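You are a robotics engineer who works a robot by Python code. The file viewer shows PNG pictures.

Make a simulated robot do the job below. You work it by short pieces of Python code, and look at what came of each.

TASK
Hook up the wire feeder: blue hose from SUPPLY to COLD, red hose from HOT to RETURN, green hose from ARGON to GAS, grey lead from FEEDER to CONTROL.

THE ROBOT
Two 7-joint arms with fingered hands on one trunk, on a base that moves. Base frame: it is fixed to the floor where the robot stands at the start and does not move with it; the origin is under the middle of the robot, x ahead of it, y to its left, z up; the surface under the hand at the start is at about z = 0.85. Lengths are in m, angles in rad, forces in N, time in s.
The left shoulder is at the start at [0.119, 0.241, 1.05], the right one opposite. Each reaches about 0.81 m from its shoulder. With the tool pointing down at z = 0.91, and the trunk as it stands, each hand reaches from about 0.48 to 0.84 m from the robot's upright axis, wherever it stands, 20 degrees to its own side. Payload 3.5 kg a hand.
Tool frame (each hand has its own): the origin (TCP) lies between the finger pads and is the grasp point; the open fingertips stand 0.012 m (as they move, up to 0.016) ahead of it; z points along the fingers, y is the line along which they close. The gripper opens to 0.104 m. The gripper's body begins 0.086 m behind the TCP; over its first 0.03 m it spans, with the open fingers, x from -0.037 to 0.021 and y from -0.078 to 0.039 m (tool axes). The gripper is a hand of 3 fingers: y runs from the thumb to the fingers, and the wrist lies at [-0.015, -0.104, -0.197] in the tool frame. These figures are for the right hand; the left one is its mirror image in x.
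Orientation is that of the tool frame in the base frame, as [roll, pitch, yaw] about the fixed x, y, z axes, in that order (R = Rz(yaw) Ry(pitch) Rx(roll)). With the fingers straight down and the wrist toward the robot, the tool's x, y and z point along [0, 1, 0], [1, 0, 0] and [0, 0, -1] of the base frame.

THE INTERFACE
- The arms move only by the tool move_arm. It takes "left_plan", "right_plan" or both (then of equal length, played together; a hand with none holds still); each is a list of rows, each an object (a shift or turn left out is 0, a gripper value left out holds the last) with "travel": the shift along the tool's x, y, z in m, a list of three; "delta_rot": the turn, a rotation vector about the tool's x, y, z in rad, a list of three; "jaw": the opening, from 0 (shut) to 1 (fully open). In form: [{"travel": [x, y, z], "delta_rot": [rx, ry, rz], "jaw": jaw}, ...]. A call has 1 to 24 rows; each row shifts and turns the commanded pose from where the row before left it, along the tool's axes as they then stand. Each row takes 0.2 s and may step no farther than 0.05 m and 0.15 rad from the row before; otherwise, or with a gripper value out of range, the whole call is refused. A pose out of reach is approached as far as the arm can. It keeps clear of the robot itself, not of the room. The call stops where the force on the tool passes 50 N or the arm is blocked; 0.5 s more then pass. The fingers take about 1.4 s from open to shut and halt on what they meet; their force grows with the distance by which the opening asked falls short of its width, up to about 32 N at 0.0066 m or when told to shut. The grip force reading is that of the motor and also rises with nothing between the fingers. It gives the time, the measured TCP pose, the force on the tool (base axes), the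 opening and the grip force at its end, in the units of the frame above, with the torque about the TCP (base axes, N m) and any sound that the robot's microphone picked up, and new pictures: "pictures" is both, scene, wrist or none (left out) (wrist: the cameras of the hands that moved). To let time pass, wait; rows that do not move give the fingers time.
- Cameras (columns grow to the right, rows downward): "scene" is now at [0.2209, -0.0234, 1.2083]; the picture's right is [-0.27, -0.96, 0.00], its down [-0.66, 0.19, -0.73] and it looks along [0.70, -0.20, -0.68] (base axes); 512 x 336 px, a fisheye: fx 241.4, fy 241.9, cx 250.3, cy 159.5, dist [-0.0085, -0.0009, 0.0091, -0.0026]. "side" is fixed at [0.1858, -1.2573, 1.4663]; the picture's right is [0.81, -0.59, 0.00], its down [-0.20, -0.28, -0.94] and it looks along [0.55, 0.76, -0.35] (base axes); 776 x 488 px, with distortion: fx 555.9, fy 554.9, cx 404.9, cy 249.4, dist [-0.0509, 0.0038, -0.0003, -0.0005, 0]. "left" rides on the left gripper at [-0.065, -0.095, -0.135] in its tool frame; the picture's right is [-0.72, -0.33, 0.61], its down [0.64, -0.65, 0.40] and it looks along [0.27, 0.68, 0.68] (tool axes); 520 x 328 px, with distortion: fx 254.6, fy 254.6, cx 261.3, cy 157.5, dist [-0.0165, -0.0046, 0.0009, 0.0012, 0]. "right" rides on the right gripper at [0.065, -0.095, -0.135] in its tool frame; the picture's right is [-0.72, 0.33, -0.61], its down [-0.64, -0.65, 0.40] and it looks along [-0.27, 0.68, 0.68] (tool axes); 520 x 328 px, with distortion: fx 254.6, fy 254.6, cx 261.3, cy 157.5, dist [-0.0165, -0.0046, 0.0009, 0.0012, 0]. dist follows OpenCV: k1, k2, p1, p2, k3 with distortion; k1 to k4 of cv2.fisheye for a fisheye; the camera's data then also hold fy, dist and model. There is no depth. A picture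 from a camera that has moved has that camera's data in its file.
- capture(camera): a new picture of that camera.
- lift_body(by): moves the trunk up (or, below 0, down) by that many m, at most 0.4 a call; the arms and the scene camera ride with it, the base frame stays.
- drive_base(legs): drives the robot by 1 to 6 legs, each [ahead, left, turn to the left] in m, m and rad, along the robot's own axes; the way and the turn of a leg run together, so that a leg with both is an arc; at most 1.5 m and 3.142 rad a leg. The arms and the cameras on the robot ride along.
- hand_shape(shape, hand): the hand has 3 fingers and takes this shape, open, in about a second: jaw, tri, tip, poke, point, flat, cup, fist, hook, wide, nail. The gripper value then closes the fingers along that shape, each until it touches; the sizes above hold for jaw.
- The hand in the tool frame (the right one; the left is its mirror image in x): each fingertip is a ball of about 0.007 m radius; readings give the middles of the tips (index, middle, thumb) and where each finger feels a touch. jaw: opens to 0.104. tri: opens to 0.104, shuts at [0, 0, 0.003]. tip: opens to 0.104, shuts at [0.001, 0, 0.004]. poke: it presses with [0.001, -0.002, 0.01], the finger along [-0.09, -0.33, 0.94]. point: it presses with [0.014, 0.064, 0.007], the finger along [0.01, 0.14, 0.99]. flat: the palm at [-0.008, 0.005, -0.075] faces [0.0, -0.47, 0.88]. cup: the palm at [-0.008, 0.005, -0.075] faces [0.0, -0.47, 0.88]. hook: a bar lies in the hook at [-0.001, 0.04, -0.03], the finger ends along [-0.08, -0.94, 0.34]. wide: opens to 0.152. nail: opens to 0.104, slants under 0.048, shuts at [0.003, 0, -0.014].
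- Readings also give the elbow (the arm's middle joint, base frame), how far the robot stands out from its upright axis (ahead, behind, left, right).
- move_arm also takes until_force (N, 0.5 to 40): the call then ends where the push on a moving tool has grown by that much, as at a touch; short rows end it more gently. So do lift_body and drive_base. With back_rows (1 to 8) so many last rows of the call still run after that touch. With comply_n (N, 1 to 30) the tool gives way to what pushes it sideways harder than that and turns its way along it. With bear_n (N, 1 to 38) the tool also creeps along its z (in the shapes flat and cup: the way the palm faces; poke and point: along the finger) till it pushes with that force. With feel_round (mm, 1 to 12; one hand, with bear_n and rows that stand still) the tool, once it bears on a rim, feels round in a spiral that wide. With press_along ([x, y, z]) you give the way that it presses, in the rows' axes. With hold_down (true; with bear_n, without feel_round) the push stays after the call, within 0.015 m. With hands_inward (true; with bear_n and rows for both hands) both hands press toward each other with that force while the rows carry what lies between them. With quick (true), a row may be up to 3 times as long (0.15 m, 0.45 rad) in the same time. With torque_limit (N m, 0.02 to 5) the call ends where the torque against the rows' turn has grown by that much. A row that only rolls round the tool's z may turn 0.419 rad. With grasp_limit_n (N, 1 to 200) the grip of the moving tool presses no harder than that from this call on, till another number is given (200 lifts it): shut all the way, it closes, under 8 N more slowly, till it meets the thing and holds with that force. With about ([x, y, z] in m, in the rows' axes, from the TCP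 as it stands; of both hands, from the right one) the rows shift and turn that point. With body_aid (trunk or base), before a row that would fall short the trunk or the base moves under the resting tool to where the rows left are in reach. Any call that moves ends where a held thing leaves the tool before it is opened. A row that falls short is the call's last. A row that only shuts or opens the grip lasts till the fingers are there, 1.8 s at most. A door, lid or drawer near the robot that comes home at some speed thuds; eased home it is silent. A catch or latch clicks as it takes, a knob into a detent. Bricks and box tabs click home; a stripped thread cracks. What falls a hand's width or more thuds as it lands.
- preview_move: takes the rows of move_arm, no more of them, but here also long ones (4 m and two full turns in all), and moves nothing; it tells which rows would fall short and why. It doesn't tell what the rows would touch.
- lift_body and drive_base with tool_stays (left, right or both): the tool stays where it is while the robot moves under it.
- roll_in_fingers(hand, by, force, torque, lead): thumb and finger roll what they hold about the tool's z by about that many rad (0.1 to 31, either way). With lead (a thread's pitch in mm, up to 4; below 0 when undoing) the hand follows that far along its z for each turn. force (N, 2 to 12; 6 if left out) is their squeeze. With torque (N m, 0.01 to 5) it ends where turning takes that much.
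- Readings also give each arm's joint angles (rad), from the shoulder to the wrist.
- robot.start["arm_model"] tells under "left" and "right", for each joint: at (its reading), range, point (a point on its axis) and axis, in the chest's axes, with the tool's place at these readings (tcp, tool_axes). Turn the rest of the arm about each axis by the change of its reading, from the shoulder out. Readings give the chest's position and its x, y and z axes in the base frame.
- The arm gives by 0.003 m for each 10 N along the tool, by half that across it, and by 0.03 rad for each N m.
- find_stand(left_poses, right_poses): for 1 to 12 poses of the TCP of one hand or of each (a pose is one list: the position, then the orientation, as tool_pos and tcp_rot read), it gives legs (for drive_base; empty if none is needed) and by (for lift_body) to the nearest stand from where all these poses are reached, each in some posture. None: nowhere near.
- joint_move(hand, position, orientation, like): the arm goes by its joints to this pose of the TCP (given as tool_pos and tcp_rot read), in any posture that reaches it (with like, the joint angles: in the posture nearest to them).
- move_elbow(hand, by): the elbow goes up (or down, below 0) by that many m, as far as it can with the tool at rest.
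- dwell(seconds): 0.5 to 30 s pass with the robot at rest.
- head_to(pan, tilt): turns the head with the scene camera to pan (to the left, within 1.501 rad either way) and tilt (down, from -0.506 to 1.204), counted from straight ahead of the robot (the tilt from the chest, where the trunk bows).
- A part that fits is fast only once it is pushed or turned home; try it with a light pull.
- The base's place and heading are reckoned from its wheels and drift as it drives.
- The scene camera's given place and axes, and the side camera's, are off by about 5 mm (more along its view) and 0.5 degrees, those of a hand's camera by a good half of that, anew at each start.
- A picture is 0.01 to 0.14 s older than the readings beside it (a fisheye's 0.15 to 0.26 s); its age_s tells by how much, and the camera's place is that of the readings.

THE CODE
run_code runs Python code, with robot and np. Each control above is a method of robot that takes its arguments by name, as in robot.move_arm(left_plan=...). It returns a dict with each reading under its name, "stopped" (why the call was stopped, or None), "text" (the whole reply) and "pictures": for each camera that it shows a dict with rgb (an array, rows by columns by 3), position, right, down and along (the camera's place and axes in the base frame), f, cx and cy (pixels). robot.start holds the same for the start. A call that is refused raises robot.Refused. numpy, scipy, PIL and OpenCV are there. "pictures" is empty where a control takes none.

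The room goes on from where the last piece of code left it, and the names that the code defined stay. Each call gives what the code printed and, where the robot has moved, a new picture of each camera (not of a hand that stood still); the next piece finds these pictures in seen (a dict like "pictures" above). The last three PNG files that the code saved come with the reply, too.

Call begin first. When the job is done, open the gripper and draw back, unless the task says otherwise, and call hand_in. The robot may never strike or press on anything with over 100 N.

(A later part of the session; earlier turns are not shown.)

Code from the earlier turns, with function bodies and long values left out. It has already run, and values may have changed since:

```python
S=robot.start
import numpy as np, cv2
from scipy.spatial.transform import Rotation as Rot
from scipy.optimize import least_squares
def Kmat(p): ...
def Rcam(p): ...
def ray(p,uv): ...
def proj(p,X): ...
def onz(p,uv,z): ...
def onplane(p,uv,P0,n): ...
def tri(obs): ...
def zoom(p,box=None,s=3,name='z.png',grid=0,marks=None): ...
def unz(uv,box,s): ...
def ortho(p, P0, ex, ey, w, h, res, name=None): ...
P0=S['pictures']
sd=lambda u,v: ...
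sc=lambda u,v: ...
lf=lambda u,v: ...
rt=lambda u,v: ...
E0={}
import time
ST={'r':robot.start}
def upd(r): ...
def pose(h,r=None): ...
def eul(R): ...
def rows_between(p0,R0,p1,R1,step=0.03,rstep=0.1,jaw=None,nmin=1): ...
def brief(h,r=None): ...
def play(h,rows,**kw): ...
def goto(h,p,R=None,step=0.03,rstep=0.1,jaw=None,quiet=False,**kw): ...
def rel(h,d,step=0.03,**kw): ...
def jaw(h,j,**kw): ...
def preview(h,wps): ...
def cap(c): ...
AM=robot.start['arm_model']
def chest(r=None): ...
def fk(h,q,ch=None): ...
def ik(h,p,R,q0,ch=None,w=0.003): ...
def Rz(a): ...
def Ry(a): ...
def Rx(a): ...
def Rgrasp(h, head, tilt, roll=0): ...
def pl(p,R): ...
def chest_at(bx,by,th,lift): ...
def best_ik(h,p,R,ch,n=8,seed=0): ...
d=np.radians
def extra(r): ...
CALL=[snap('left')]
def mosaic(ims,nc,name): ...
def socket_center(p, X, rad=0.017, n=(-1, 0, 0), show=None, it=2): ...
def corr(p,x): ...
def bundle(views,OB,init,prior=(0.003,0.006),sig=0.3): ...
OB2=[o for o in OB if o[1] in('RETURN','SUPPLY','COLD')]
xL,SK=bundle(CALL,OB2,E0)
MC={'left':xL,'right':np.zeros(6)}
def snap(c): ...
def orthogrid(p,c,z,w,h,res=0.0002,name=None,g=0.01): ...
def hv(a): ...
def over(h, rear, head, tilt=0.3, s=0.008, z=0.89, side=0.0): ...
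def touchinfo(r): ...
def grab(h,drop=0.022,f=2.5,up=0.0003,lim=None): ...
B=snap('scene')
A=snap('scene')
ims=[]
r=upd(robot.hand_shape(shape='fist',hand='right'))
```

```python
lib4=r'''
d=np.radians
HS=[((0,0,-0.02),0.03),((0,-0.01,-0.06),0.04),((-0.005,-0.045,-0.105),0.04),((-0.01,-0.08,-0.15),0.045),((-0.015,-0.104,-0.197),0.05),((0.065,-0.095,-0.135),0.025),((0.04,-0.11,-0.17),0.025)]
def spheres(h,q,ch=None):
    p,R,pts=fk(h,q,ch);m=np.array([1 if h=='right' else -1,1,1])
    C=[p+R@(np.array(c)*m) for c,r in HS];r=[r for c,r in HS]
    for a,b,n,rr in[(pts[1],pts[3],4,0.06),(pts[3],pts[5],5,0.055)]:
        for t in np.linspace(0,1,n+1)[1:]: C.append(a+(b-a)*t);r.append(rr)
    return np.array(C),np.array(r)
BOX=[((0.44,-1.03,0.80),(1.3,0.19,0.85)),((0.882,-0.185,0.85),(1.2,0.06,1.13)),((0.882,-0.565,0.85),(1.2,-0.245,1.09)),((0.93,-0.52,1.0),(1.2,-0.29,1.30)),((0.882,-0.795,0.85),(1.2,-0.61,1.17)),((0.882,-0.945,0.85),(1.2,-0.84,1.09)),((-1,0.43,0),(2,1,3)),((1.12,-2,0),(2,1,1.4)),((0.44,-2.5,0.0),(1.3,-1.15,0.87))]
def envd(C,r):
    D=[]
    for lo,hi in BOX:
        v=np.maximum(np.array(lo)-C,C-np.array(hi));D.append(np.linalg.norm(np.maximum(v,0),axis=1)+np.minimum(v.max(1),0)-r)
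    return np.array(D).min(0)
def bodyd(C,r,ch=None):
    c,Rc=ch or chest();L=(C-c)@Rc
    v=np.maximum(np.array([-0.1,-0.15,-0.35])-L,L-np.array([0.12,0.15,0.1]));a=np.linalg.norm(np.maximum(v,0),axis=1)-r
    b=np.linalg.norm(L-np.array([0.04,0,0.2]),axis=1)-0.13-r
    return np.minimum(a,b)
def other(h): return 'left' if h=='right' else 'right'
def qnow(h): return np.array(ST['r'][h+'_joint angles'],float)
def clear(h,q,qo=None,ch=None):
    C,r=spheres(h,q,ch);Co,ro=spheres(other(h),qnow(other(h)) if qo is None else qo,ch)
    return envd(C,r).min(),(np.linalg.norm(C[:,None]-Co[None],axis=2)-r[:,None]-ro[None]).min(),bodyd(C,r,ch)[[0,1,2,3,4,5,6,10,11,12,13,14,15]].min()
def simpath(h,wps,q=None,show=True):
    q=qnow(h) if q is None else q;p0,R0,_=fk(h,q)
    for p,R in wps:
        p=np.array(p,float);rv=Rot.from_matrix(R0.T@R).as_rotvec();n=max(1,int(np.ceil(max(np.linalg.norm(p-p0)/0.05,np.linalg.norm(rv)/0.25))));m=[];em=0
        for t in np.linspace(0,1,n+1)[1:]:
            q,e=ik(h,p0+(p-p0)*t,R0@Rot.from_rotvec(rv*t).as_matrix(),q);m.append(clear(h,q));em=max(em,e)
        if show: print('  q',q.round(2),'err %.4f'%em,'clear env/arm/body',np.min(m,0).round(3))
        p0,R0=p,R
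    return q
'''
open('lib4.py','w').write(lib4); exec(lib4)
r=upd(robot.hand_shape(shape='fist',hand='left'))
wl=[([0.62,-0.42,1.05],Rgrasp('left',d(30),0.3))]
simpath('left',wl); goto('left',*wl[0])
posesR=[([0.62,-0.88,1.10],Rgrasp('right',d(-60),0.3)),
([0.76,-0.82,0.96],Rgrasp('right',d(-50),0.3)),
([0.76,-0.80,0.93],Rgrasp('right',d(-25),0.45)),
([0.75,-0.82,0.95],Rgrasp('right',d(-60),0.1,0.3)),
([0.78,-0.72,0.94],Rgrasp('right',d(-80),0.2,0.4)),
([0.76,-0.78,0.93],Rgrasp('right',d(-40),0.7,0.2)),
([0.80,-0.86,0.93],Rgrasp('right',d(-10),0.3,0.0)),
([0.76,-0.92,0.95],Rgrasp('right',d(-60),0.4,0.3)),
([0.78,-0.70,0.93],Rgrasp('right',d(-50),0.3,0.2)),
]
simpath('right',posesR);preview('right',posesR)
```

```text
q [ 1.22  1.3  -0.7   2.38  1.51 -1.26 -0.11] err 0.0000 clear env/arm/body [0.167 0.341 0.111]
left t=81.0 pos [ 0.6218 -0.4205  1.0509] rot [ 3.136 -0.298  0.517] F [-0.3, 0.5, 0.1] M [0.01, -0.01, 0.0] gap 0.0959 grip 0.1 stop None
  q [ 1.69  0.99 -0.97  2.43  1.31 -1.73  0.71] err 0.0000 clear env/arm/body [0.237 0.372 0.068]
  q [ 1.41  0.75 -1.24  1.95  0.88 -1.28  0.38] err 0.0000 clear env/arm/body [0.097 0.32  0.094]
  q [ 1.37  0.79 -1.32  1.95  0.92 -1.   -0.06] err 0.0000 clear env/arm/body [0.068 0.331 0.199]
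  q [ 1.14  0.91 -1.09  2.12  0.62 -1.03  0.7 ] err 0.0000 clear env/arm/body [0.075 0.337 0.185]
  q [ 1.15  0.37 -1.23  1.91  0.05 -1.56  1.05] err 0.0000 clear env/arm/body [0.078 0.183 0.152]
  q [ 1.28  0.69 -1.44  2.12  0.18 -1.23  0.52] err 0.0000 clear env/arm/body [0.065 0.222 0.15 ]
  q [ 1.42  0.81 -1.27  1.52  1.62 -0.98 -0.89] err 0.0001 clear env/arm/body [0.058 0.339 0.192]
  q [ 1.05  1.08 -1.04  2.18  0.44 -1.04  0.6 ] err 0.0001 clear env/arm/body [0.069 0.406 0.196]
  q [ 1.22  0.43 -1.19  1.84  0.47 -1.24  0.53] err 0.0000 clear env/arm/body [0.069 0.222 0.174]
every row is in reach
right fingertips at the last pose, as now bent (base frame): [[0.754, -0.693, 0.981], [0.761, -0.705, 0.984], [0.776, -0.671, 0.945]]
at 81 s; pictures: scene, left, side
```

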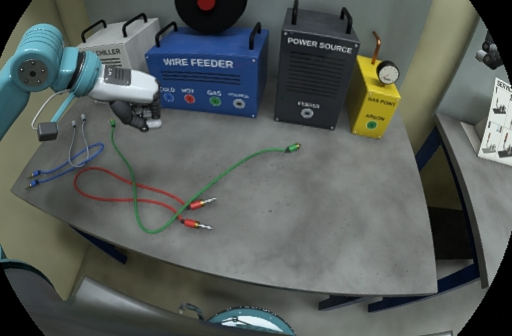

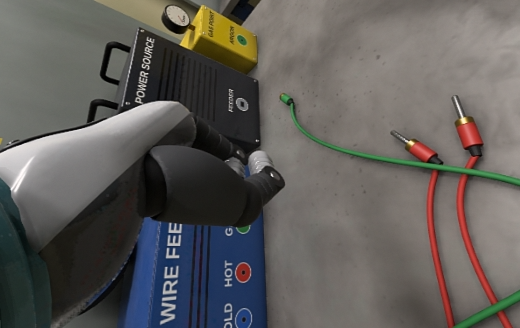

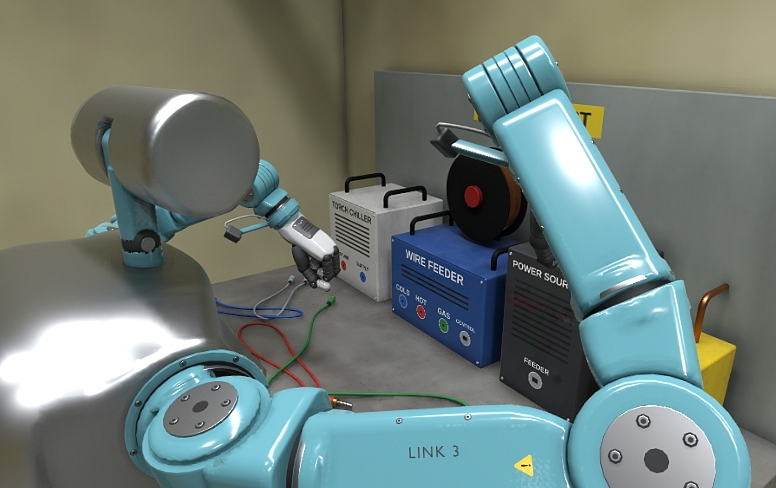

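```python
CALR=[]
for p,R in posesR:
    r=goto('right',p,R,quiet=True)
    if r['stopped']: break
    CALR.append(snap('right'))
print(r['right_joint angles'])
EE={k:E0[k]+[0.003,-0.004,0.004] for k in ['GAS','CONTROL','FEEDER','ARGON']}
OBR=[];tiles=[]
for i,v in enumerate(CALR):
    for k,X in EE.items():
        if np.dot(X-v['position'],v['along'])<0.05: continue
        u=proj(v,X)
        if not(12<u[0]<508 and 12<u[1]<316) or (u[0]>230 and u[1]>95): continue
        if abs(ray(v,u)[0])<0.35: continue
        u,s,X2=socket_center(v,X,rad=0.017)
        print(i,k,u,round(s,3),X2)
        if s<0.3: OBR.append((i,k,u))
        tiles.append(cv2.drawMarker(ortho(v,X2,[0,-1,0],[0,0,-1],0.05,0.05,0.00025),(100,100),(255,255,0),0,8))
mosaic(tiles,7,'a.png')
xR,SKR=bundle(CALR,OBR,EE)
```

```text
[1.494, 0.49, -1.529, 1.847, 0.562, -1.105, 0.785]
0 FEEDER [225.6607  83.7632] 0.131 [ 0.884  -0.7076  0.8989]
2 GAS [305.1089  17.8677] 0.142 [ 0.8826 -0.4479  0.8961]
2 CONTROL [302.5457  48.4356] 0.076 [ 0.8827 -0.5177  0.8965]
3 FEEDER [229.2304 118.5088] 0.047 [ 0.884  -0.7089  0.9011]
4 FEEDER [237.3775 156.2326] 0.873 [ 0.884  -0.7039  0.9101]
6 GAS [318.6776  37.4392] 0.16 [ 0.8826 -0.4402  0.8951]
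6 CONTROL [315.0775  57.062 ] 0.262 [ 0.8827 -0.5122  0.8957]
8 CONTROL [232.8166  53.0761] 0.122 [ 0.8827 -0.521   0.9005]
mount [ 0.001   0.0069 -0.0005 -0.0042  0.0013  0.0018] sd [0.0023 0.0028 0.0028 0.0046 0.004  0.0063]
res [-0.01 -0.01  0.09 -0.03  0.14 -0.03  0.01  0.01 -0.1   0.04 -0.03  0.03 -0.07  0.03]
CONTROL [ 0.8846 -0.5284  0.8986] [0.002  0.0024 0.0029]
FEEDER [ 0.8846 -0.7162  0.8975] [0.0054 0.0029 0.0029]
GAS [ 0.8835 -0.4611  0.8988] [0.0029 0.0039 0.0026]
at 98 s; pictures: scene, right, side, a.png
```

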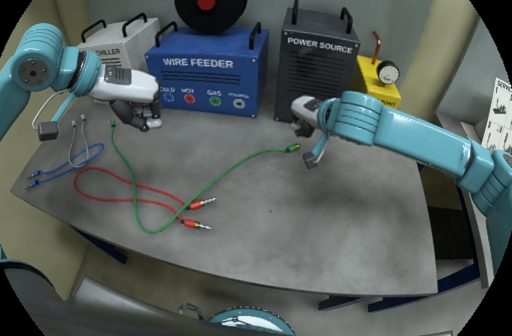

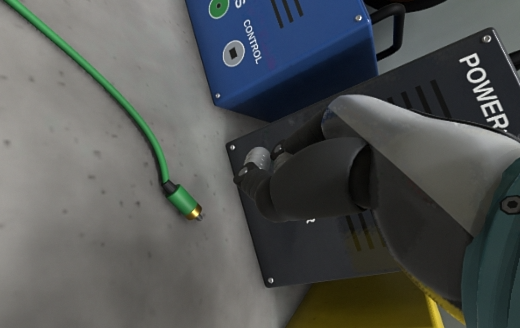

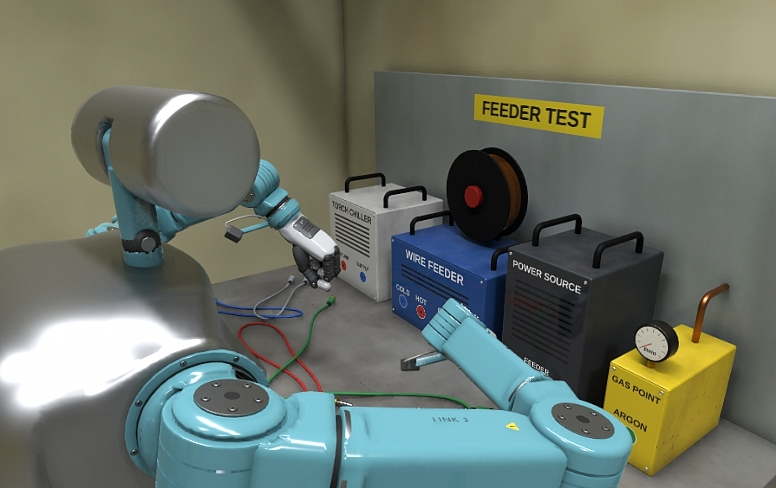

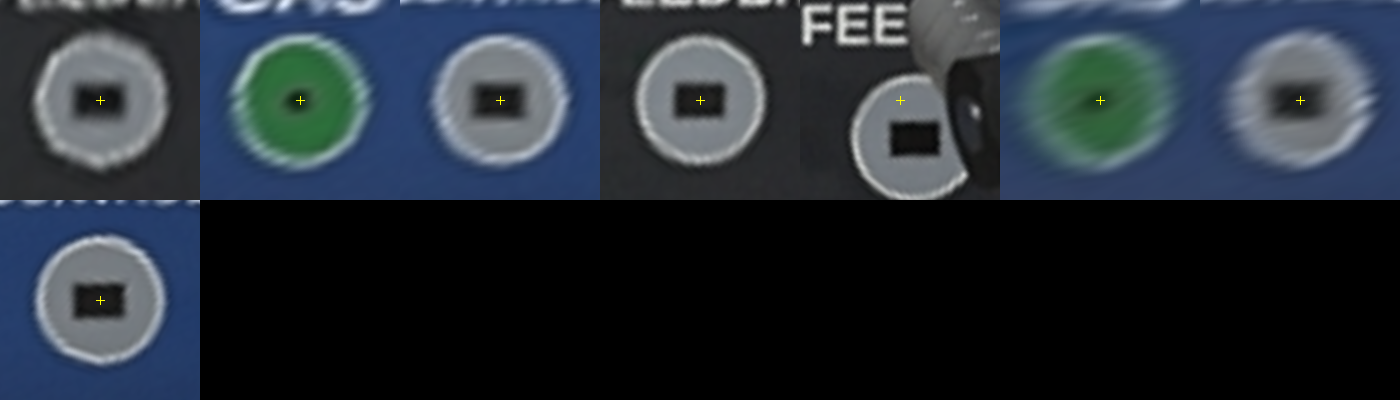

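```python
from scipy.sparse import lil_matrix
def handmask(h):
    m=np.ones((328,520,3),np.uint8)*255
    poly=np.array([(225,130),(320,85),(400,90),(520,125),(520,328),(400,328),(330,270),(225,280)])
    if h=='left': poly=np.c_[520-poly[:,0],poly[:,1]]
    cv2.fillPoly(m,[poly.astype(np.int32)],(0,0,0)); m[:3]=0;m[-3:]=0;m[:,:3]=0;m[:,-3:]=0
    return m
def tracks(views,h,P,ex,ey,w,hh,res=0.0007,half=14,srch=16,mincos=0.4):
    ims=[];ms=[];n=np.cross(ex,ey)
    for v in views:
        ims.append(cv2.GaussianBlur(cv2.cvtColor(ortho(v,P,ex,ey,w,hh,res),cv2.COLOR_RGB2GRAY),(0,0),1.2))
        m=ortho(dict(v,rgb=handmask(h)),P,ex,ey,w,hh,res)[...,0]>250
        H,W=m.shape;gx,gy=np.meshgrid((np.arange(W)-W/2)*res,(np.arange(H)-H/2)*res)
        X=np.array(P)+gx[...,None]*np.array(ex)+gy[...,None]*np.array(ey);D=X-v['position'];dist=np.linalg.norm(D,axis=2)
        m&=(np.abs(D@n)/dist>mincos)&(dist<0.5)
        ms.append(cv2.erode(m.astype(np.uint8),np.ones((2*half+9,2*half+9),np.uint8),borderValue=0))
    toX=lambda u,v:np.array(P)+(u-W/2)*res*np.array(ex)+(v-H/2)*res*np.array(ey)
    out=[];used=np.zeros((H,W),np.uint8)
    for i in np.argsort([-m.sum() for m in ms]):
        c=cv2.goodFeaturesToTrack(ims[i],60,0.08,25,mask=ms[i]*(1-used),blockSize=9)
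        if c is None: continue
        for u,v in c.reshape(-1,2).astype(int):
            if min(u,v,W-u,H-v)<half+srch+2: continue
            T=ims[i][v-half:v+half+1,u-half:u+half+1];obs=[(i,proj(views[i],toX(u,v)))]
            for j in range(len(views)):
                if j==i or not ms[j][v,u]: continue
                Rr=cv2.matchTemplate(ims[j][v-half-srch:v+half+srch+1,u-half-srch:u+half+srch+1],T,cv2.TM_CCOEFF_NORMED)
                _,mx,_,(a,b)=cv2.minMaxLoc(Rr)
                if mx<0.9 or min(a,b)==0 or max(a,b)==2*srch: continue
                da=0.5*(Rr[b,a-1]-Rr[b,a+1])/(Rr[b,a-1]-2*mx+Rr[b,a+1]-1e-9);db=0.5*(Rr[b-1,a]-Rr[b+1,a])/(Rr[b-1,a]-2*mx+Rr[b+1,a]-1e-9)
                obs.append((j,proj(views[j],toX(u+a-srch+da,v+b-srch+db))))
            if len(obs)>=3: out.append((toX(u,v),obs));cv2.circle(used,(int(u),int(v)),20,1,-1)
    return out
def bundle2(views,TR,sp=0.0004,sr=0.001,sig=0.35,fixed=None):
    nv=len(views);n=len(TR)
    x0=np.r_[np.zeros(6+6*nv),np.concatenate([t[0] for t in TR])]
    idx=[[(k,u) for k,t in enumerate(TR) for j,u in t[1] if j==i] for i in range(nv)]
    def f(x):
        X=x[6+6*nv:].reshape(-1,3);res=[]
        for i in range(nv):
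            if idx[i]: res.append(((proj(corr(views[i],x[:6]+x[6+6*i:12+6*i]),X[[k for k,u in idx[i]]])-np.array([u for k,u in idx[i]]))/sig).ravel())
        res=np.concatenate(res);res=np.sign(res)*np.sqrt(2*(np.sqrt(1+res**2)-1))
        ex=[] if fixed is None else fixed(x[:6])
        return np.r_[res,ex,x[:3]/0.003,x[3:6]/0.006,(x[6:6+6*nv].reshape(-1,6)/np.r_[[sp]*3,[sr]*3]).ravel()]
    s=least_squares(f,x0,x_scale=0.001,max_nfev=25)
    sd=np.sqrt(np.diag(np.linalg.pinv(s.jac.T@s.jac)))
    print(n,'pts; mount',s.x[:6],'sd',sd[:6],'rms',np.sqrt(np.mean(s.fun**2)));print('per-view sd',s.x[6:6+6*nv].reshape(-1,6).std(0))
    return s.x[:6],s.x[6+6*nv:].reshape(-1,3)
t0=time.time()
TRr=tracks(CALR,'right',[0.884,-0.65,0.99],[0,-1,0],[0,0,-1],0.7,0.32)
TRr2=tracks(CALR,'right',[0.72,-0.68,0.857],[0,-1,0],[-1,0,0],0.6,0.32)
TRl=tracks(CALL,'left',[0.884,-0.2,0.99],[0,-1,0],[0,0,-1],0.6,0.32)
TRl2=tracks(CALL,'left',[0.72,-0.1,0.852],[0,-1,0],[-1,0,0],0.5,0.32)
print(len(TRr),len(TRr2),len(TRl),len(TRl2),time.time()-t0)
xR,XR=bundle2(CALR,TRr+TRr2);print(np.median(XR[:len(TRr),0]),XR[len(TRr):,2])
xL2,XL=bundle2(CALL,TRl+TRl2);print(np.median(XL[:len(TRl),0]),XL[len(TRl):,2])
print(time.time()-t0)
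def toolcam(p,h,x):
    tp,tR=pose(h,S); return corr(p,x),tp+np.array(S[h+'_fingertips'])@tR.T
a,ta=toolcam(P0['right'],'right',xR);b,tb=toolcam(P0['left'],'left',xL2)
mosaic([zoom(a,(190,120,330,320),4,None,marks=proj(a,ta)),zoom(b,(190,120,330,320),4,None,marks=proj(b,tb))],2,'a.png')
```

```text
code22:20: RuntimeWarning: overflow encountered in scalar negative
  for i in np.argsort([-m.sum() for m in ms]):
11 15 10 18 6.147519588470459
26 pts; mount [-0.0015  0.0021 -0.0036 -0.0015  0.0033  0.0022] sd [0.0009 0.0008 0.001  0.002  0.002  0.0022] rms 0.7636587514318663
per-view sd [0.0005 0.0003 0.0002 0.0005 0.0009 0.0003]
0.8829135011261419 [0.861  0.8523 0.849  0.8492 0.8615 0.8488 0.8487 0.8491 0.8483 0.8456 0.8461 0.8481 0.8496 0.8467 0.8524]
28 pts; mount [ 0.0014  0.0015 -0.0031  0.0074  0.0065 -0.0047] sd [0.0009 0.0008 0.0009 0.0024 0.0024 0.0022] rms 1.0311525010856646
per-view sd [0.0003 0.0003 0.0004 0.0007 0.0005 0.0004]
0.8845123432292836 [0.861  0.8604 0.8592 0.8517 0.8614 0.8534 0.8539 0.8597 0.8579 0.8587 0.8568 0.8615 0.8469 0.861  0.8478 0.8602 0.8486 0.8478]
13.504399061203003
at 98 s; pictures: a.png
```

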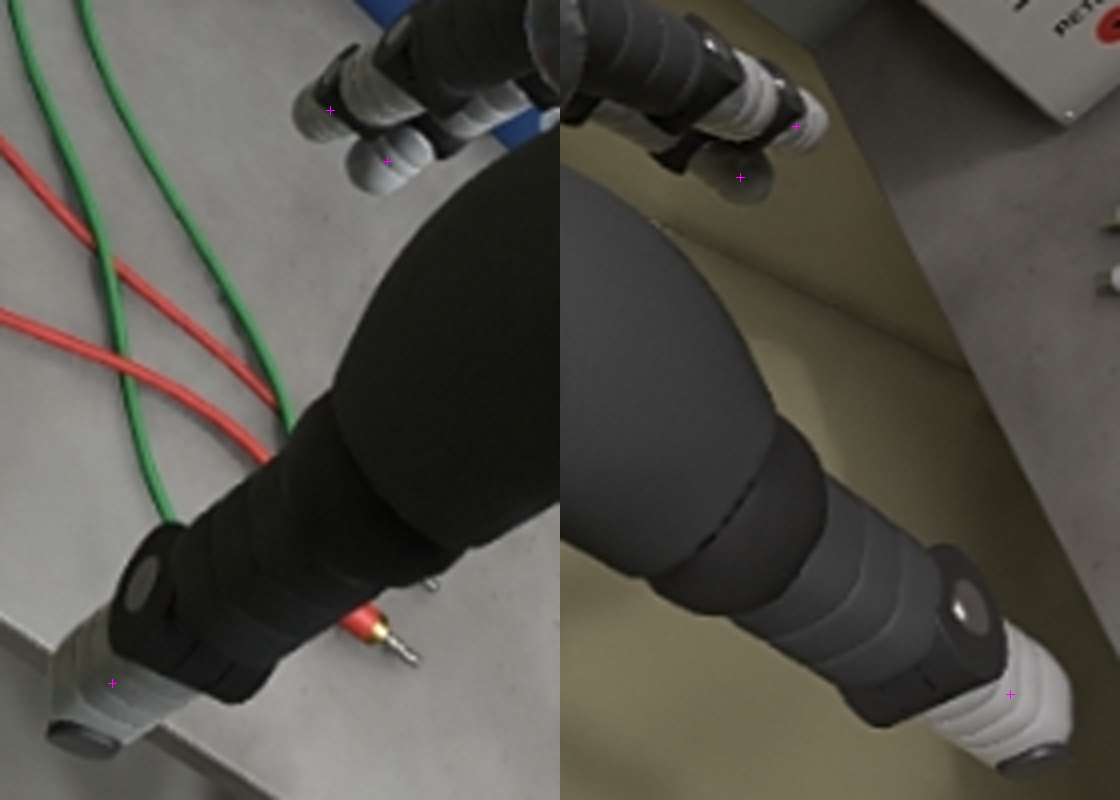

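```python
def obs2tr(OB,init): return [(init[k],[(i,u) for i,kk,u in OB if kk==k]) for k in sorted(set(o[1] for o in OB))]
def nominal(h,ref):
    # camera in the tool frame
    vs=ref;pos=np.mean([v['tR'].T@(v['position']-v['tp']) for v in vs],0);R=Rot.from_matrix([v['tR'].T@Rcam(v) for v in vs]).mean().as_matrix()
    pos=np.array([0.065 if h=='right' else -0.065,-0.095,-0.135])
    p=dict(vs[0]);p['position']=pos;p['right'],p['down'],p['along']=R.T;return p
NL=nominal('left',CALL);NR=nominal('right',CALR)
tl=np.array([[-0.006,0.0209,0.0043],[0.0111,0.0206,0.0037],S['left_fingertips'][1]]);ul=np.array([unz((499,318),(180,130),6),unz((410,394),(180,130),6),unz((745-560,175),(190,120),4)])
trr=np.array([S['right_fingertips'][1]]);ur=np.array([unz((378,164),(190,120),4)])
fl=lambda x:((proj(corr(NL,x),tl)-ul)/0.6).ravel()
fr=lambda x:((proj(corr(NR,x),trr)-ur)/0.5).ravel()
xL3,XL3=bundle2(CALL,TRl+[t for t,X in zip(TRl2,XL[len(TRl):]) if X[2]<0.852]+obs2tr(OB2,SK),fixed=fl);print(fl(xL3),XL3[-3:],XL3[len(TRl):-3,2])
xR3,XR3=bundle2(CALR,TRr+[t for t,X in zip(TRr2,XR[len(TRr):]) if X[2]<0.852]+obs2tr(OBR,EE),fixed=fr);print(fr(xR3),XR3[-3:],XR3[len(TRr):-3,2])
MC['left']=xL3;MC['right']=xR3
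NOM={'left':corr(NL,xL3),'right':corr(NR,xR3)}
lib5=r'''
def camof(h,p,R):
    c=dict(NOM[h]);c['position']=p+R@c['position'];c['right'],c['down'],c['along']=(R@Rcam(NOM[h])).T;return c
def planview(h,T,dirn,dist=0.19,q0=None,qo=None,n=6,ch=None,seed=0,show=True,marg=0.03):
    # dirn: unit vector from the target to the camera
    T=np.array(T,float);dirn=np.array(dirn,float);dirn/=np.linalg.norm(dirn);want=T+dirn*dist
    rg=np.array(AM[h]['range']);q0=qnow(h) if q0 is None else q0
    Co,ro=spheres(other(h),qnow(other(h)) if qo is None else qo,ch)
    Rn=Rcam(NOM[h]);pn=NOM[h]['position'];sg=1 if h=='right' else -1
    def f(q):
        p,R,_=fk(h,q,ch);c=p+R@pn;v=(R@Rn).T@(T-c);v/=np.linalg.norm(v)
        ax=sg*np.arctan2(v[0],v[2]);ay=np.arcsin(v[1])
        C,r=spheres(h,q,ch)
        da=(np.linalg.norm(C[:,None]-Co[None],axis=2)-r[:,None]-ro[None]).min(1)
        return np.r_[(c-want)/0.01,max(0,ax+0.28)*40,max(0,-0.62-ax)*40,max(0,abs(ay)-0.33)*40,(ax+0.35),ay,
            np.maximum(0,marg+0.01-envd(C,r))/0.003,np.maximum(0,marg-da)/0.003,np.maximum(0,0.04-bodyd(C,r,ch)[[0,1,2,3,4,5,6,10,11,12,13,14,15]])/0.003,
            np.maximum(0,0.3-(q-rg[:,0]))*8,np.maximum(0,0.3-(rg[:,1]-q))*8,(q-q0)*0.35]
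    rs=np.random.RandomState(seed);out=[]
    for i in range(n):
        qi=np.clip(q0+(i>0)*rs.randn(7)*[.3,.3,.5,.3,.9,.7,1.2],rg[:,0]+.05,rg[:,1]-.05)
        s=least_squares(f,qi,bounds=(rg[:,0],rg[:,1]),max_nfev=40,xtol=1e-3,ftol=1e-3);out.append((s.cost,s.x))
    out.sort(key=lambda a:a[0]);c,q=out[0];p,R,_=fk(h,q,ch);cam=camof(h,p,R)
    if show: print('view cost %.2f'%c,'q',q.round(2),'tcp',p.round(3),'cam err',(cam['position']-want).round(3),'pix',proj(cam,T).round(),'clear',np.round(clear(h,q,qo,ch),3))
    return p,R,q
def vdir(az,el): return np.array([-np.cos(d(el))*np.cos(d(az)),np.cos(d(el))*np.sin(d(az)),np.sin(d(el))])
'''
open('lib5.py','w').write(lib5); exec(lib5)
G=snap('right')
Xp=onz(G,(184,202),0.858);print(Xp)
mosaic([orthogrid(v,Xp,0.858,0.1,0.1) for v in [G,corr(CALR[4],xR3),corr(CALR[3],xR3)]],3,'a.png')
```

```text
18 pts; mount [ 0.0029  0.0017 -0.0038  0.0096  0.0016 -0.0043] sd [0.0006 0.0006 0.0009 0.0026 0.0024 0.0021] rms 0.8148377380882426
per-view sd [0.0003 0.0003 0.0002 0.0006 0.0005 0.0003]
[ 1.7483 -0.7433 -0.7592  0.7928 -1.6489  0.0009] [[ 0.8835 -0.2988  0.9006]
 [ 0.8858 -0.0178  0.8985]
 [ 0.8836 -0.1176  0.8998]] [0.8515 0.8473 0.8476 0.8482 0.848 ]
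25 pts; mount [-0.0009  0.0012 -0.0047 -0.002   0.0034  0.0015] sd [0.0006 0.0006 0.0009 0.002  0.002  0.0023] rms 0.7481176666553984
per-view sd [0.0005 0.0003 0.0002 0.0005 0.0009 0.0003]
[ 0.1046 -0.802 ] [[ 0.881  -0.5215  0.9003]
 [ 0.8837 -0.7091  0.8998]
 [ 0.8791 -0.4548  0.901 ]] [0.85   0.85   0.8498 0.8497 0.8501 0.849  0.8463 0.8471 0.8491 0.8503 0.8476]
[ 0.7882 -0.6839  0.858 ]
at 98 s; pictures: a.png
```

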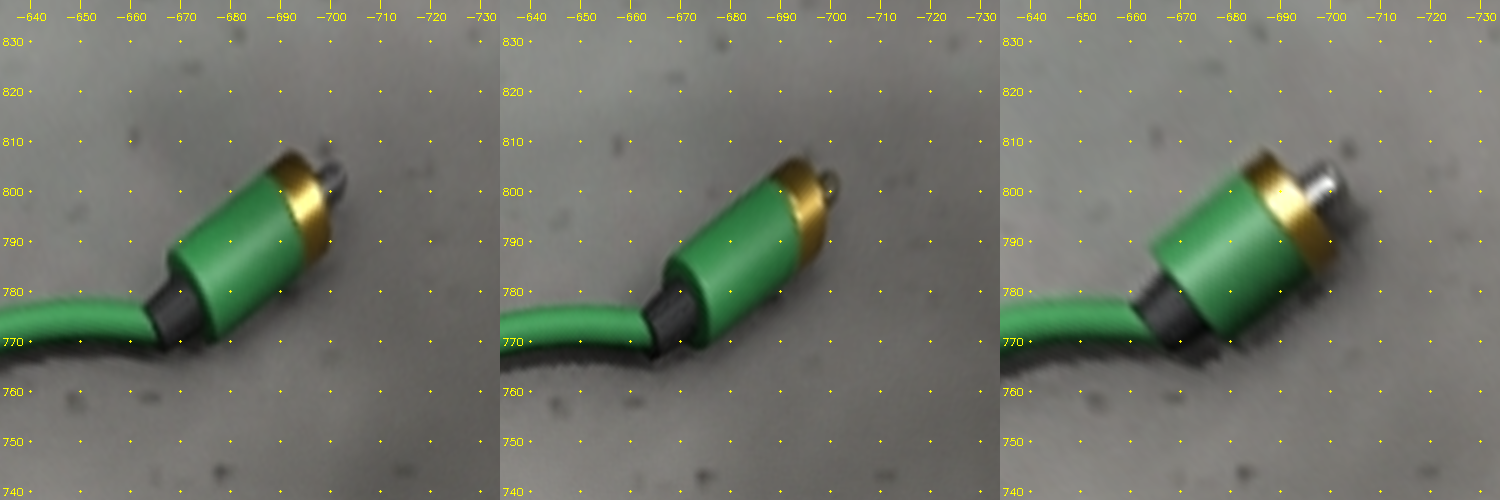

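```python
rel('right',[0,0,0.02],quiet=True)
r=upd(robot.hand_shape(shape='tip',hand='right'))
rear=[0.778,-0.6715];hd=d(-49.5)
p,R=over('right',rear,hd,tilt=0.35,s=0.012,z=0.89)
goto('right',p+[0,0,0.03],R,jaw=0.3);goto('right',p,R)
print(ST['r']['right_fingertips'])
pv,Rv,qv=planview('left',[0.786,-0.681,0.865],vdir(65,28),0.19)
simpath('left',[(pv,Rv)]);preview('left',[(pv,Rv)])
```

```text
right t=101.1 pos [ 0.7842 -0.681   0.9207] rot [3.137 0.354 2.276] F [0.7, -0.5, 0.0] M [0.02, -0.02, -0.01] gap 0.0379 grip 7.0 stop None
right t=102.2 pos [ 0.7861 -0.6806  0.8881] rot [-3.139  0.351  2.277] F [-0.2, 0.0, 0.5] M [0.01, -0.01, -0.01] gap 0.0316 grip 0.1 stop None
[[-0.0007, 0.0217, 0.0033], [-0.0093, -0.0035, -0.0472], [0.0005, -0.0237, 0.0037]]
view cost 4.67 q [ 1.18  0.71 -1.25  1.74  0.35 -0.09 -0.29] tcp [ 0.832 -0.619  1.004] cam err [-0.015  0.023 -0.001] pix [448.  49.] clear [0.038 0.028 0.217]
  q [ 1.11  0.69 -1.16  1.74  0.77 -0.12 -0.75] err 0.0001 clear env/arm/body [0.038 0.028 0.146]
every row is in reach
left fingertips at the last pose, as now bent (base frame): [[0.779, -0.6, 1.011], [0.785, -0.595, 1.024], [0.804, -0.636, 0.995]]
at 102 s; pictures: scene, right, side
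```

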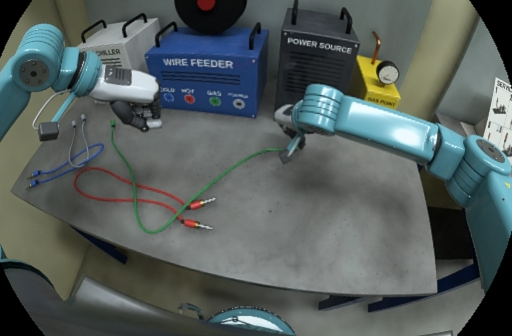

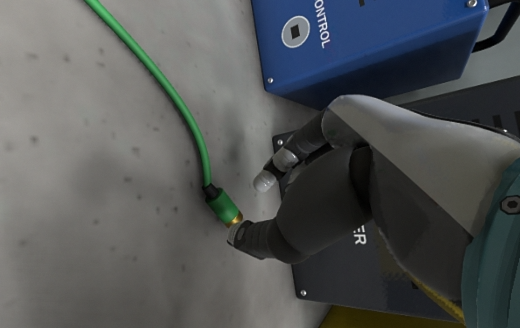

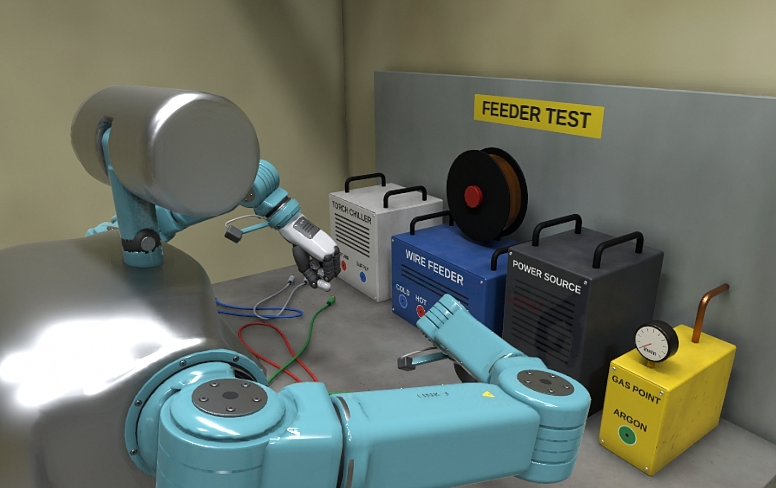

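```python
pv,Rv,qv=planview('left',[0.786,-0.681,0.868],vdir(62,25),0.21,marg=0.045)
simpath('left',[(pv,Rv)])
goto('left',pv,Rv);print(ST['r']['left_joint angles'])
def crop(p,X,half=45,s=5,marks=None):
    u=proj(p,np.array(X,float));x0=int(np.clip(u[0]-half,0,p['rgb'].shape[1]-2*half));y0=int(np.clip(u[1]-half,0,p['rgb'].shape[0]-2*half))
    return zoom(p,(x0,y0,x0+2*half,y0+2*half),s,None,marks=marks)
def look(p,X,w=0.08,res=0.00016,up=(0,0,1)):
    # upright view centred on X, as a virtual camera at the same place
    X=np.array(X,float);a=X-p['position'];a/=np.linalg.norm(a);ex=np.cross(a,up);ex/=np.linalg.norm(ex);ey=np.cross(a,ex)
    return ortho(p,X,ex,ey,w,w,res)
Xg=[0.786,-0.681,0.868];ims=[]
r=rel('right',[0,0,-0.03],step=0.003,until_force=3);touchinfo(r)
ims.append(look(snap('left'),Xg))
r=jaw('right',0,grasp_limit_n=15);touchinfo(r);print(r['right_fingertips'])
ims.append(look(snap('left'),Xg))
r=rel('right',[0,0,0.015],step=0.005);touchinfo(r)
ims.append(look(snap('left'),Xg))
r=upd(robot.dwell(seconds=20));brief('right');touchinfo(r);extra(r)
ims.append(look(snap('left'),Xg))
mosaic(ims,4,'a.png')
```

```text
view cost 4.06 q [ 0.96  0.73 -1.    1.85  0.59 -0.19 -0.61] tcp [ 0.819 -0.594  1.011] cam err [-0.016  0.02  -0.001] pix [446.  48.] clear [0.054 0.044 0.207]
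  q [ 0.96  0.73 -0.99  1.85  0.6  -0.19 -0.63] err 0.0000 clear env/arm/body [0.054 0.044 0.145]
left t=104.8 pos [ 0.8181 -0.5935  1.0077] rot [ 2.263 -1.069  0.699] F [-0.1, -0.2, 0.3] M [0.0, -0.05, -0.04] gap 0.0959 grip 0.0 stop None
[0.953, 0.731, -0.995, 1.854, 0.597, -0.185, -0.627]
   >> stopped in row 10 (right hand): the force on the tool changed by as much as was asked; the commanded pose now lies on the row's line, as far along as the tool got
right t=107.5 pos [ 0.786  -0.6797  0.8635] rot [-3.139  0.35   2.279] F [0.1, -0.3, 1.0] M [0.02, -0.02, -0.01] gap 0.0293 grip 0.0 stop stopped in row 10 (right hand): the force on the tool changed by as much as was asked; the commanded pose now lies on the row's line, as far along as the tool got
    ['right_touch: [[0.0031, 0.0238, 0.0129], -, -]']
right t=109.3 pos [ 0.7862 -0.6802  0.8638] rot [-3.139  0.35   2.279] F [0.7, -0.5, 2.9] M [0.01, -0.02, -0.01] gap 0.0102 grip 9.5 stop None
    ['right_touch: [[0.0014, 0.0082, 0.0069], -, [0.0008, -0.0103, 0.0039]]']
[[0.0011, 0.0118, 0.0043], [-0.0094, -0.0025, -0.054], [0.0011, -0.0143, 0.0029]]
right t=110.6 pos [ 0.787  -0.6797  0.8781] rot [-3.14   0.35   2.279] F [0.1, 0.2, -0.2] M [0.01, -0.01, -0.01] gap 0.0112 grip 6.7 stop None
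    ['right_touch: [[0.0016, 0.0063, 0.0041], -, [0.001, -0.0099, 0.0042]]']
right t=130.6 pos [ 0.7865 -0.68    0.8786] rot [-3.139  0.35   2.279] F [0.2, -0.2, -0.6] M [-0.02, 0.0, 0.0] gap 0.0109 grip 7.0 stop None
    ['right_touch: [[0.0006, 0.0073, 0.0042], -, [0.001, -0.0086, 0.0036]]']
at 131 s; pictures: scene, right, left, side, a.png
```

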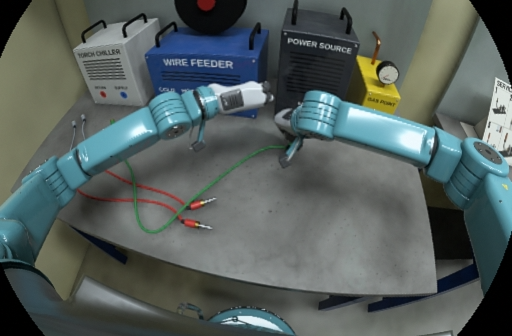

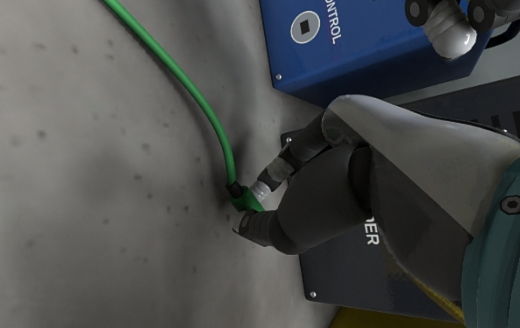

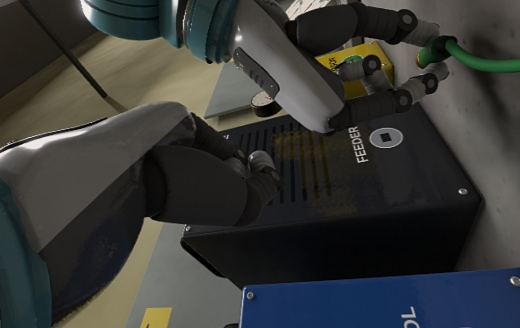

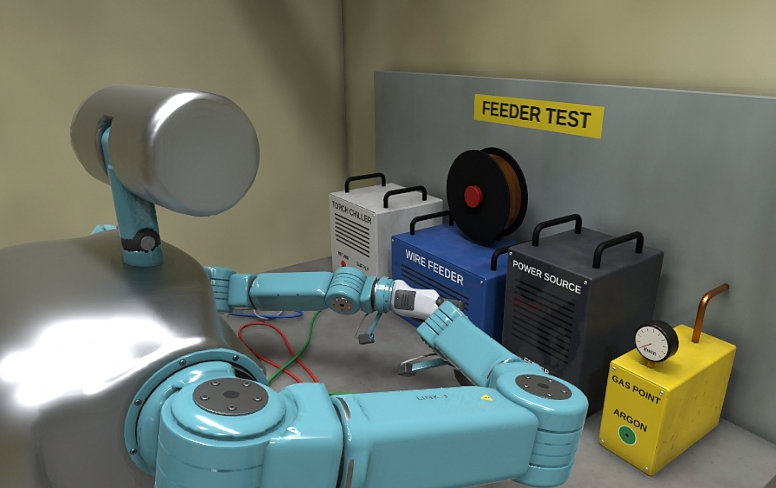

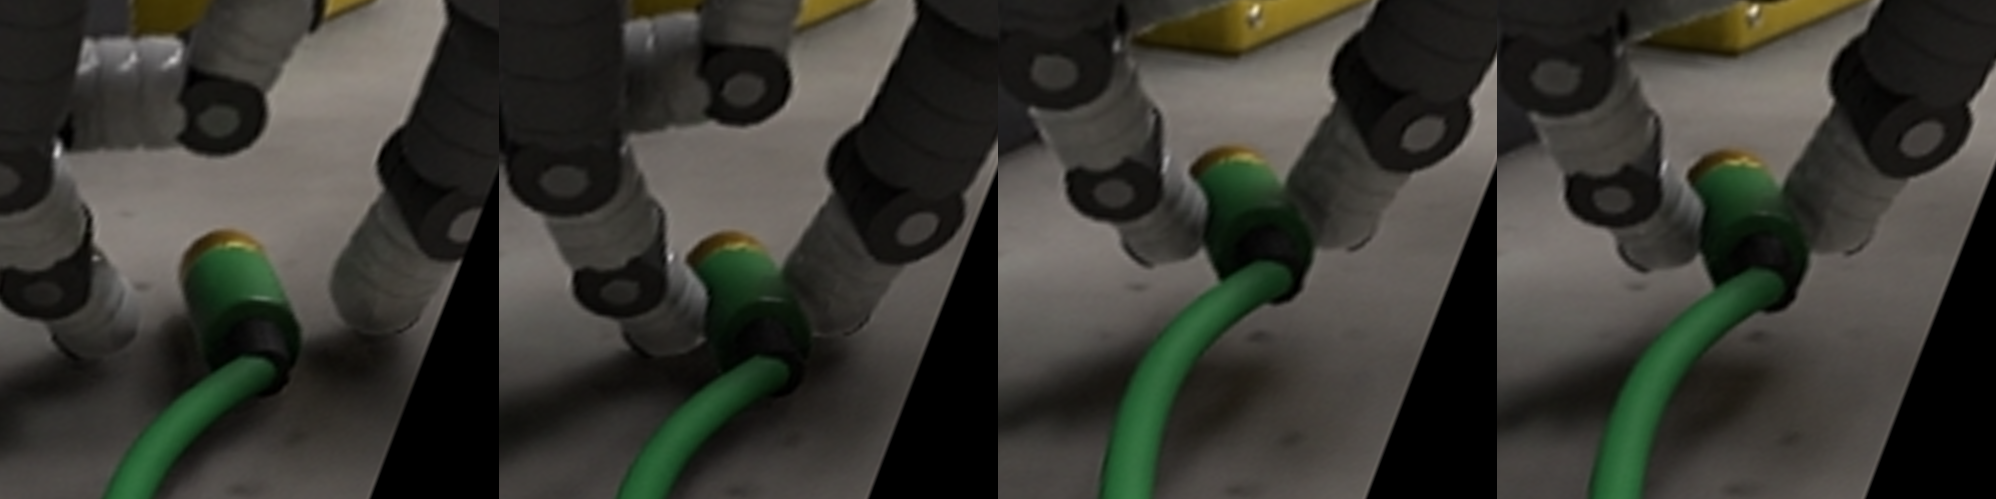

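```python
ims=[]
r=jaw('right',0,grasp_limit_n=200);touchinfo(r);print(r['right_fingertips'])
ims.append(look(snap('left'),Xg))
for t in [5,15]:
    r=upd(robot.dwell(seconds=t));brief('right');touchinfo(r);extra(r);print(r['right_fingertips'])
    ims.append(look(snap('left'),Xg))
mosaic(ims,3,'a.png')
```

```text
right t=131.2 pos [ 0.7865 -0.68    0.8786] rot [-3.139  0.35   2.279] F [-0.2, -0.2, -0.2] M [0.02, -0.01, 0.0] gap 0.0106 grip 14.7 stop None
    ['right_touch: [[0.0017, 0.0052, 0.0038], -, [0.0006, -0.0085, 0.0032]]']
[[0.0011, 0.0118, 0.0043], [-0.0088, -0.002, -0.0586], [-0.0001, -0.014, 0.0036]]
right t=136.4 pos [ 0.7865 -0.68    0.8786] rot [-3.139  0.35   2.279] F [-0.2, 0.9, -0.2] M [-0.01, 0.0, 0.03] gap 0.0096 grip 14.6 stop None
    ['right_touch: [[0.0011, 0.0073, 0.0042], -, [0.0004, -0.0095, 0.0039]]']
[[0.0011, 0.0118, 0.0043], [-0.0088, -0.002, -0.0586], [-0.0001, -0.014, 0.0036]]
right t=151.4 pos [ 0.7865 -0.68    0.8786] rot [-3.139  0.35   2.279] F [0.2, 0.0, -0.1] M [0.01, -0.01, 0.02] gap 0.0096 grip 14.3 stop None
    ['right_touch: [[0.0007, 0.0065, 0.0041], -, [0.0009, -0.0092, 0.0038]]']
[[0.0011, 0.0118, 0.0043], [-0.0088, -0.002, -0.0586], [-0.0001, -0.014, 0.0036]]
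at 151 s; pictures: scene, side, a.png
```

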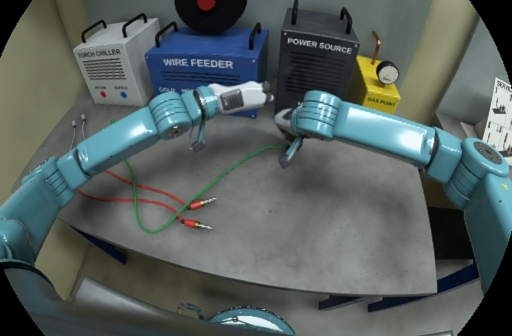

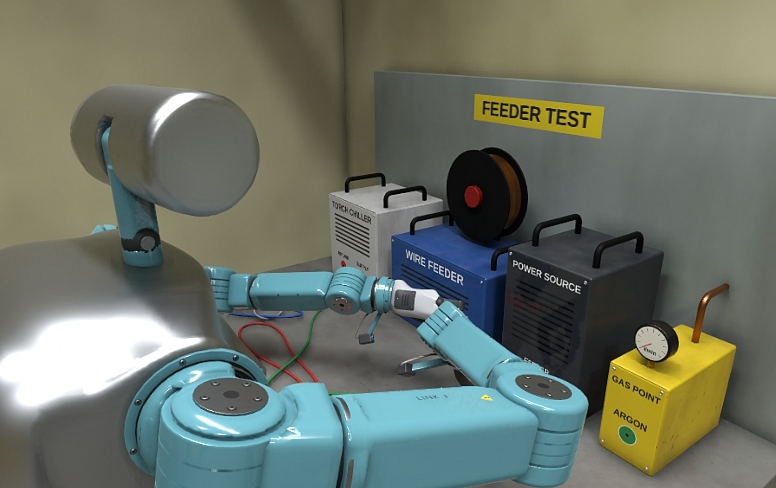

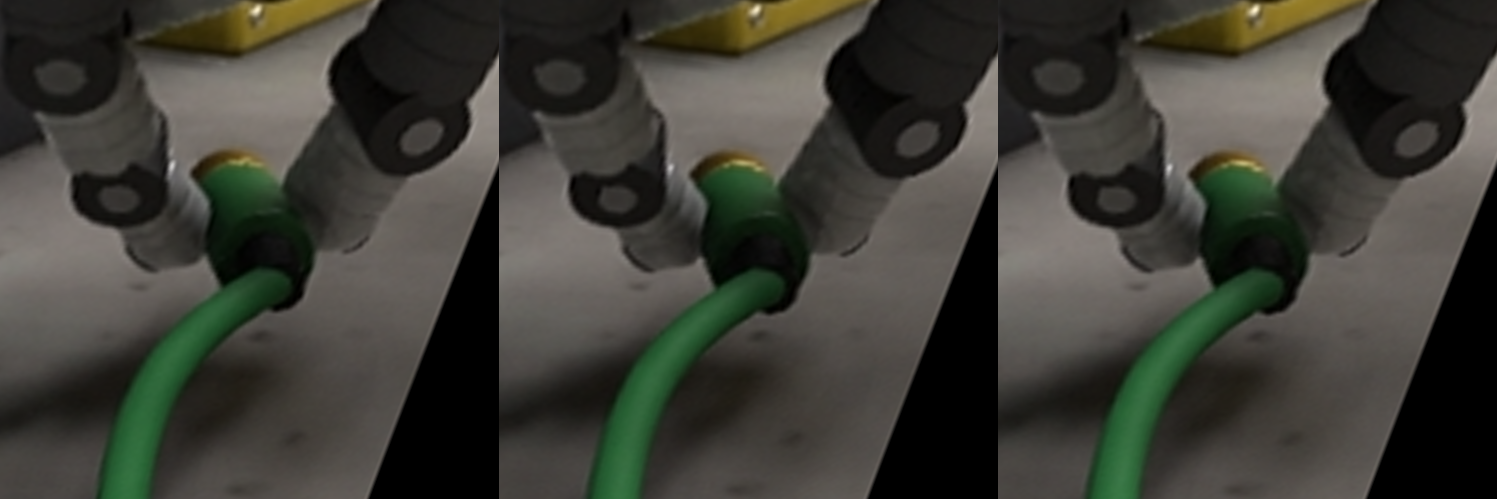

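```python
def put(h,drop=0.03,j=0.3,up=0.04):
    r=rel(h,[0,0,-drop],step=0.003,until_force=2)
    if not r['stopped']: print('NO TOUCH');return r
    r=jaw(h,j); r=rel(h,[0,0,up],step=0.02,quiet=True); return r
goto('right',[0.775,-0.72,0.92],Rgrasp('right',d(-45),0.35),step=0.015)
goto('right',[0.775,-0.86,0.91],Rgrasp('right',d(-20),0.35),step=0.015)
goto('right',[0.775,-0.86,0.878])
put('right')
rel('right',[-0.03,-0.03,0.06])
wl=[([0.72,-0.45,1.03],Rgrasp('left',d(40),0.5)),([0.74,-0.20,0.96],Rgrasp('left',d(45),0.35))]
simpath('left',wl);preview('left',wl)
```

```text
right t=152.6 pos [ 0.7751 -0.7187  0.9183] rot [-3.137  0.349  2.354] F [-0.4, 0.4, -0.4] M [0.0, -0.03, -0.02] gap 0.0094 grip 14.3 stop None
right t=155.1 pos [ 0.7759 -0.8611  0.91  ] rot [3.135 0.35  2.792] F [0.7, 0.2, -0.5] M [0.0, 0.03, -0.04] gap 0.0101 grip 14.7 stop None
right t=156.1 pos [ 0.7746 -0.8605  0.8788] rot [3.137 0.35  2.791] F [0.1, 0.7, -0.9] M [0.0, -0.01, 0.03] gap 0.01 grip 14.6 stop None
   >> stopped in row 6 (right hand): the force on the tool changed by as much as was asked; the commanded pose now lies on the row's line, as far along as the tool got
right t=158.0 pos [ 0.7762 -0.859   0.8683] rot [3.135 0.35  2.79 ] F [0.2, 0.4, 0.8] M [0.02, -0.05, -0.05] gap 0.0098 grip 17.7 stop stopped in row 6 (right hand): the force on the tool changed by as much as was asked; the commanded pose now lies on the row's line, as far along as the tool got
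right t=159.6 pos [ 0.7748 -0.8605  0.8663] rot [3.137 0.35  2.791] F [0.0, -0.6, -0.4] M [0.01, -0.02, 0.0] gap 0.0321 grip 0.0 stop None
right t=161.7 pos [ 0.7436 -0.8897  0.965 ] rot [3.135 0.35  2.79 ] F [0.1, 1.0, 0.4] M [0.03, -0.02, -0.01] gap 0.0317 grip 0.2 stop None
  q [ 1.17  0.87 -0.75  2.21  0.93 -1.5  -0.01] err 0.0000 clear env/arm/body [0.071 0.264 0.165]
  q [ 0.83  1.34 -0.57  1.65  1.52 -0.99 -0.74] err 0.0000 clear env/arm/body [0.099 0.397 0.193]
every row is in reach
left fingertips at the last pose, as now bent (base frame): [[0.718, -0.214, 1.012], [0.727, -0.203, 1.017], [0.734, -0.231, 0.971]]
at 162 s; pictures: scene, right, side
```

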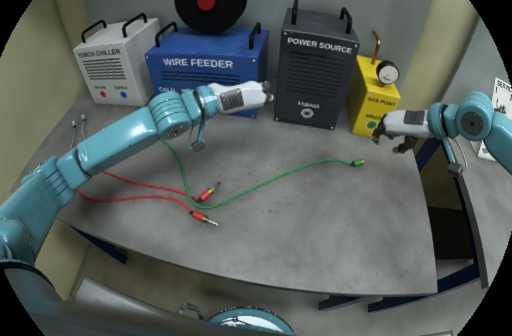

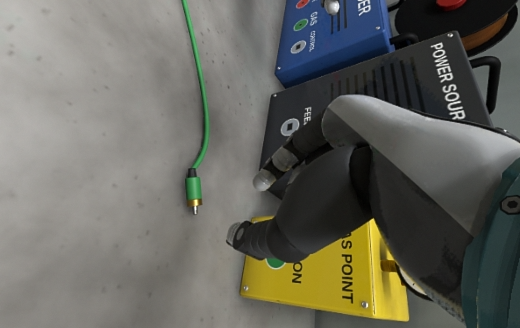

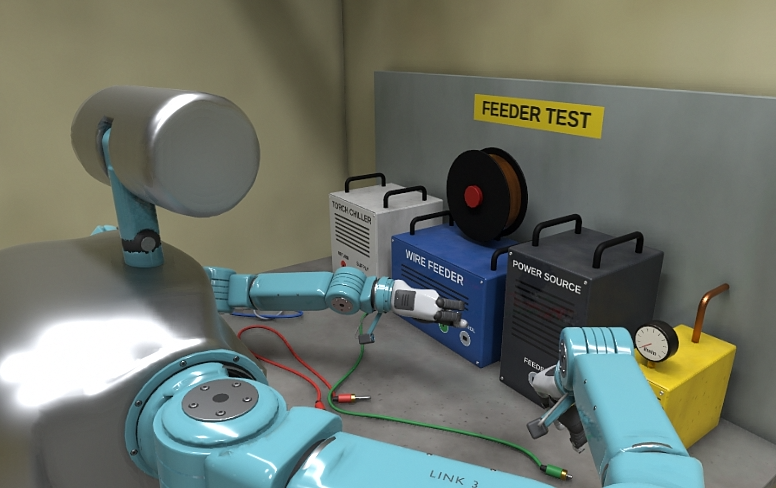

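```python
goto('left',*wl[0]);
r=upd(robot.hand_shape(shape='tip',hand='left'))
goto('left',[0.76,-0.12,0.94],Rgrasp('left',d(45),0.35),jaw=0.3)
r=upd(robot.head_to(pan=0.5,tilt=0.9))
G=snap('left')
```

```text
left t=164.4 pos [ 0.7174 -0.4517  1.0312] rot [ 3.139 -0.505  0.695] F [-0.7, -0.3, -0.6] M [0.05, 0.0, -0.03] gap 0.0959 grip 0.1 stop None
left t=168.5 pos [ 0.7603 -0.1187  0.9354] rot [ 3.139 -0.34   0.789] F [-0.7, 0.0, -0.1] M [0.03, -0.03, 0.0] gap 0.032 grip 0.1 stop None
at 170 s; pictures: scene, left, side
```

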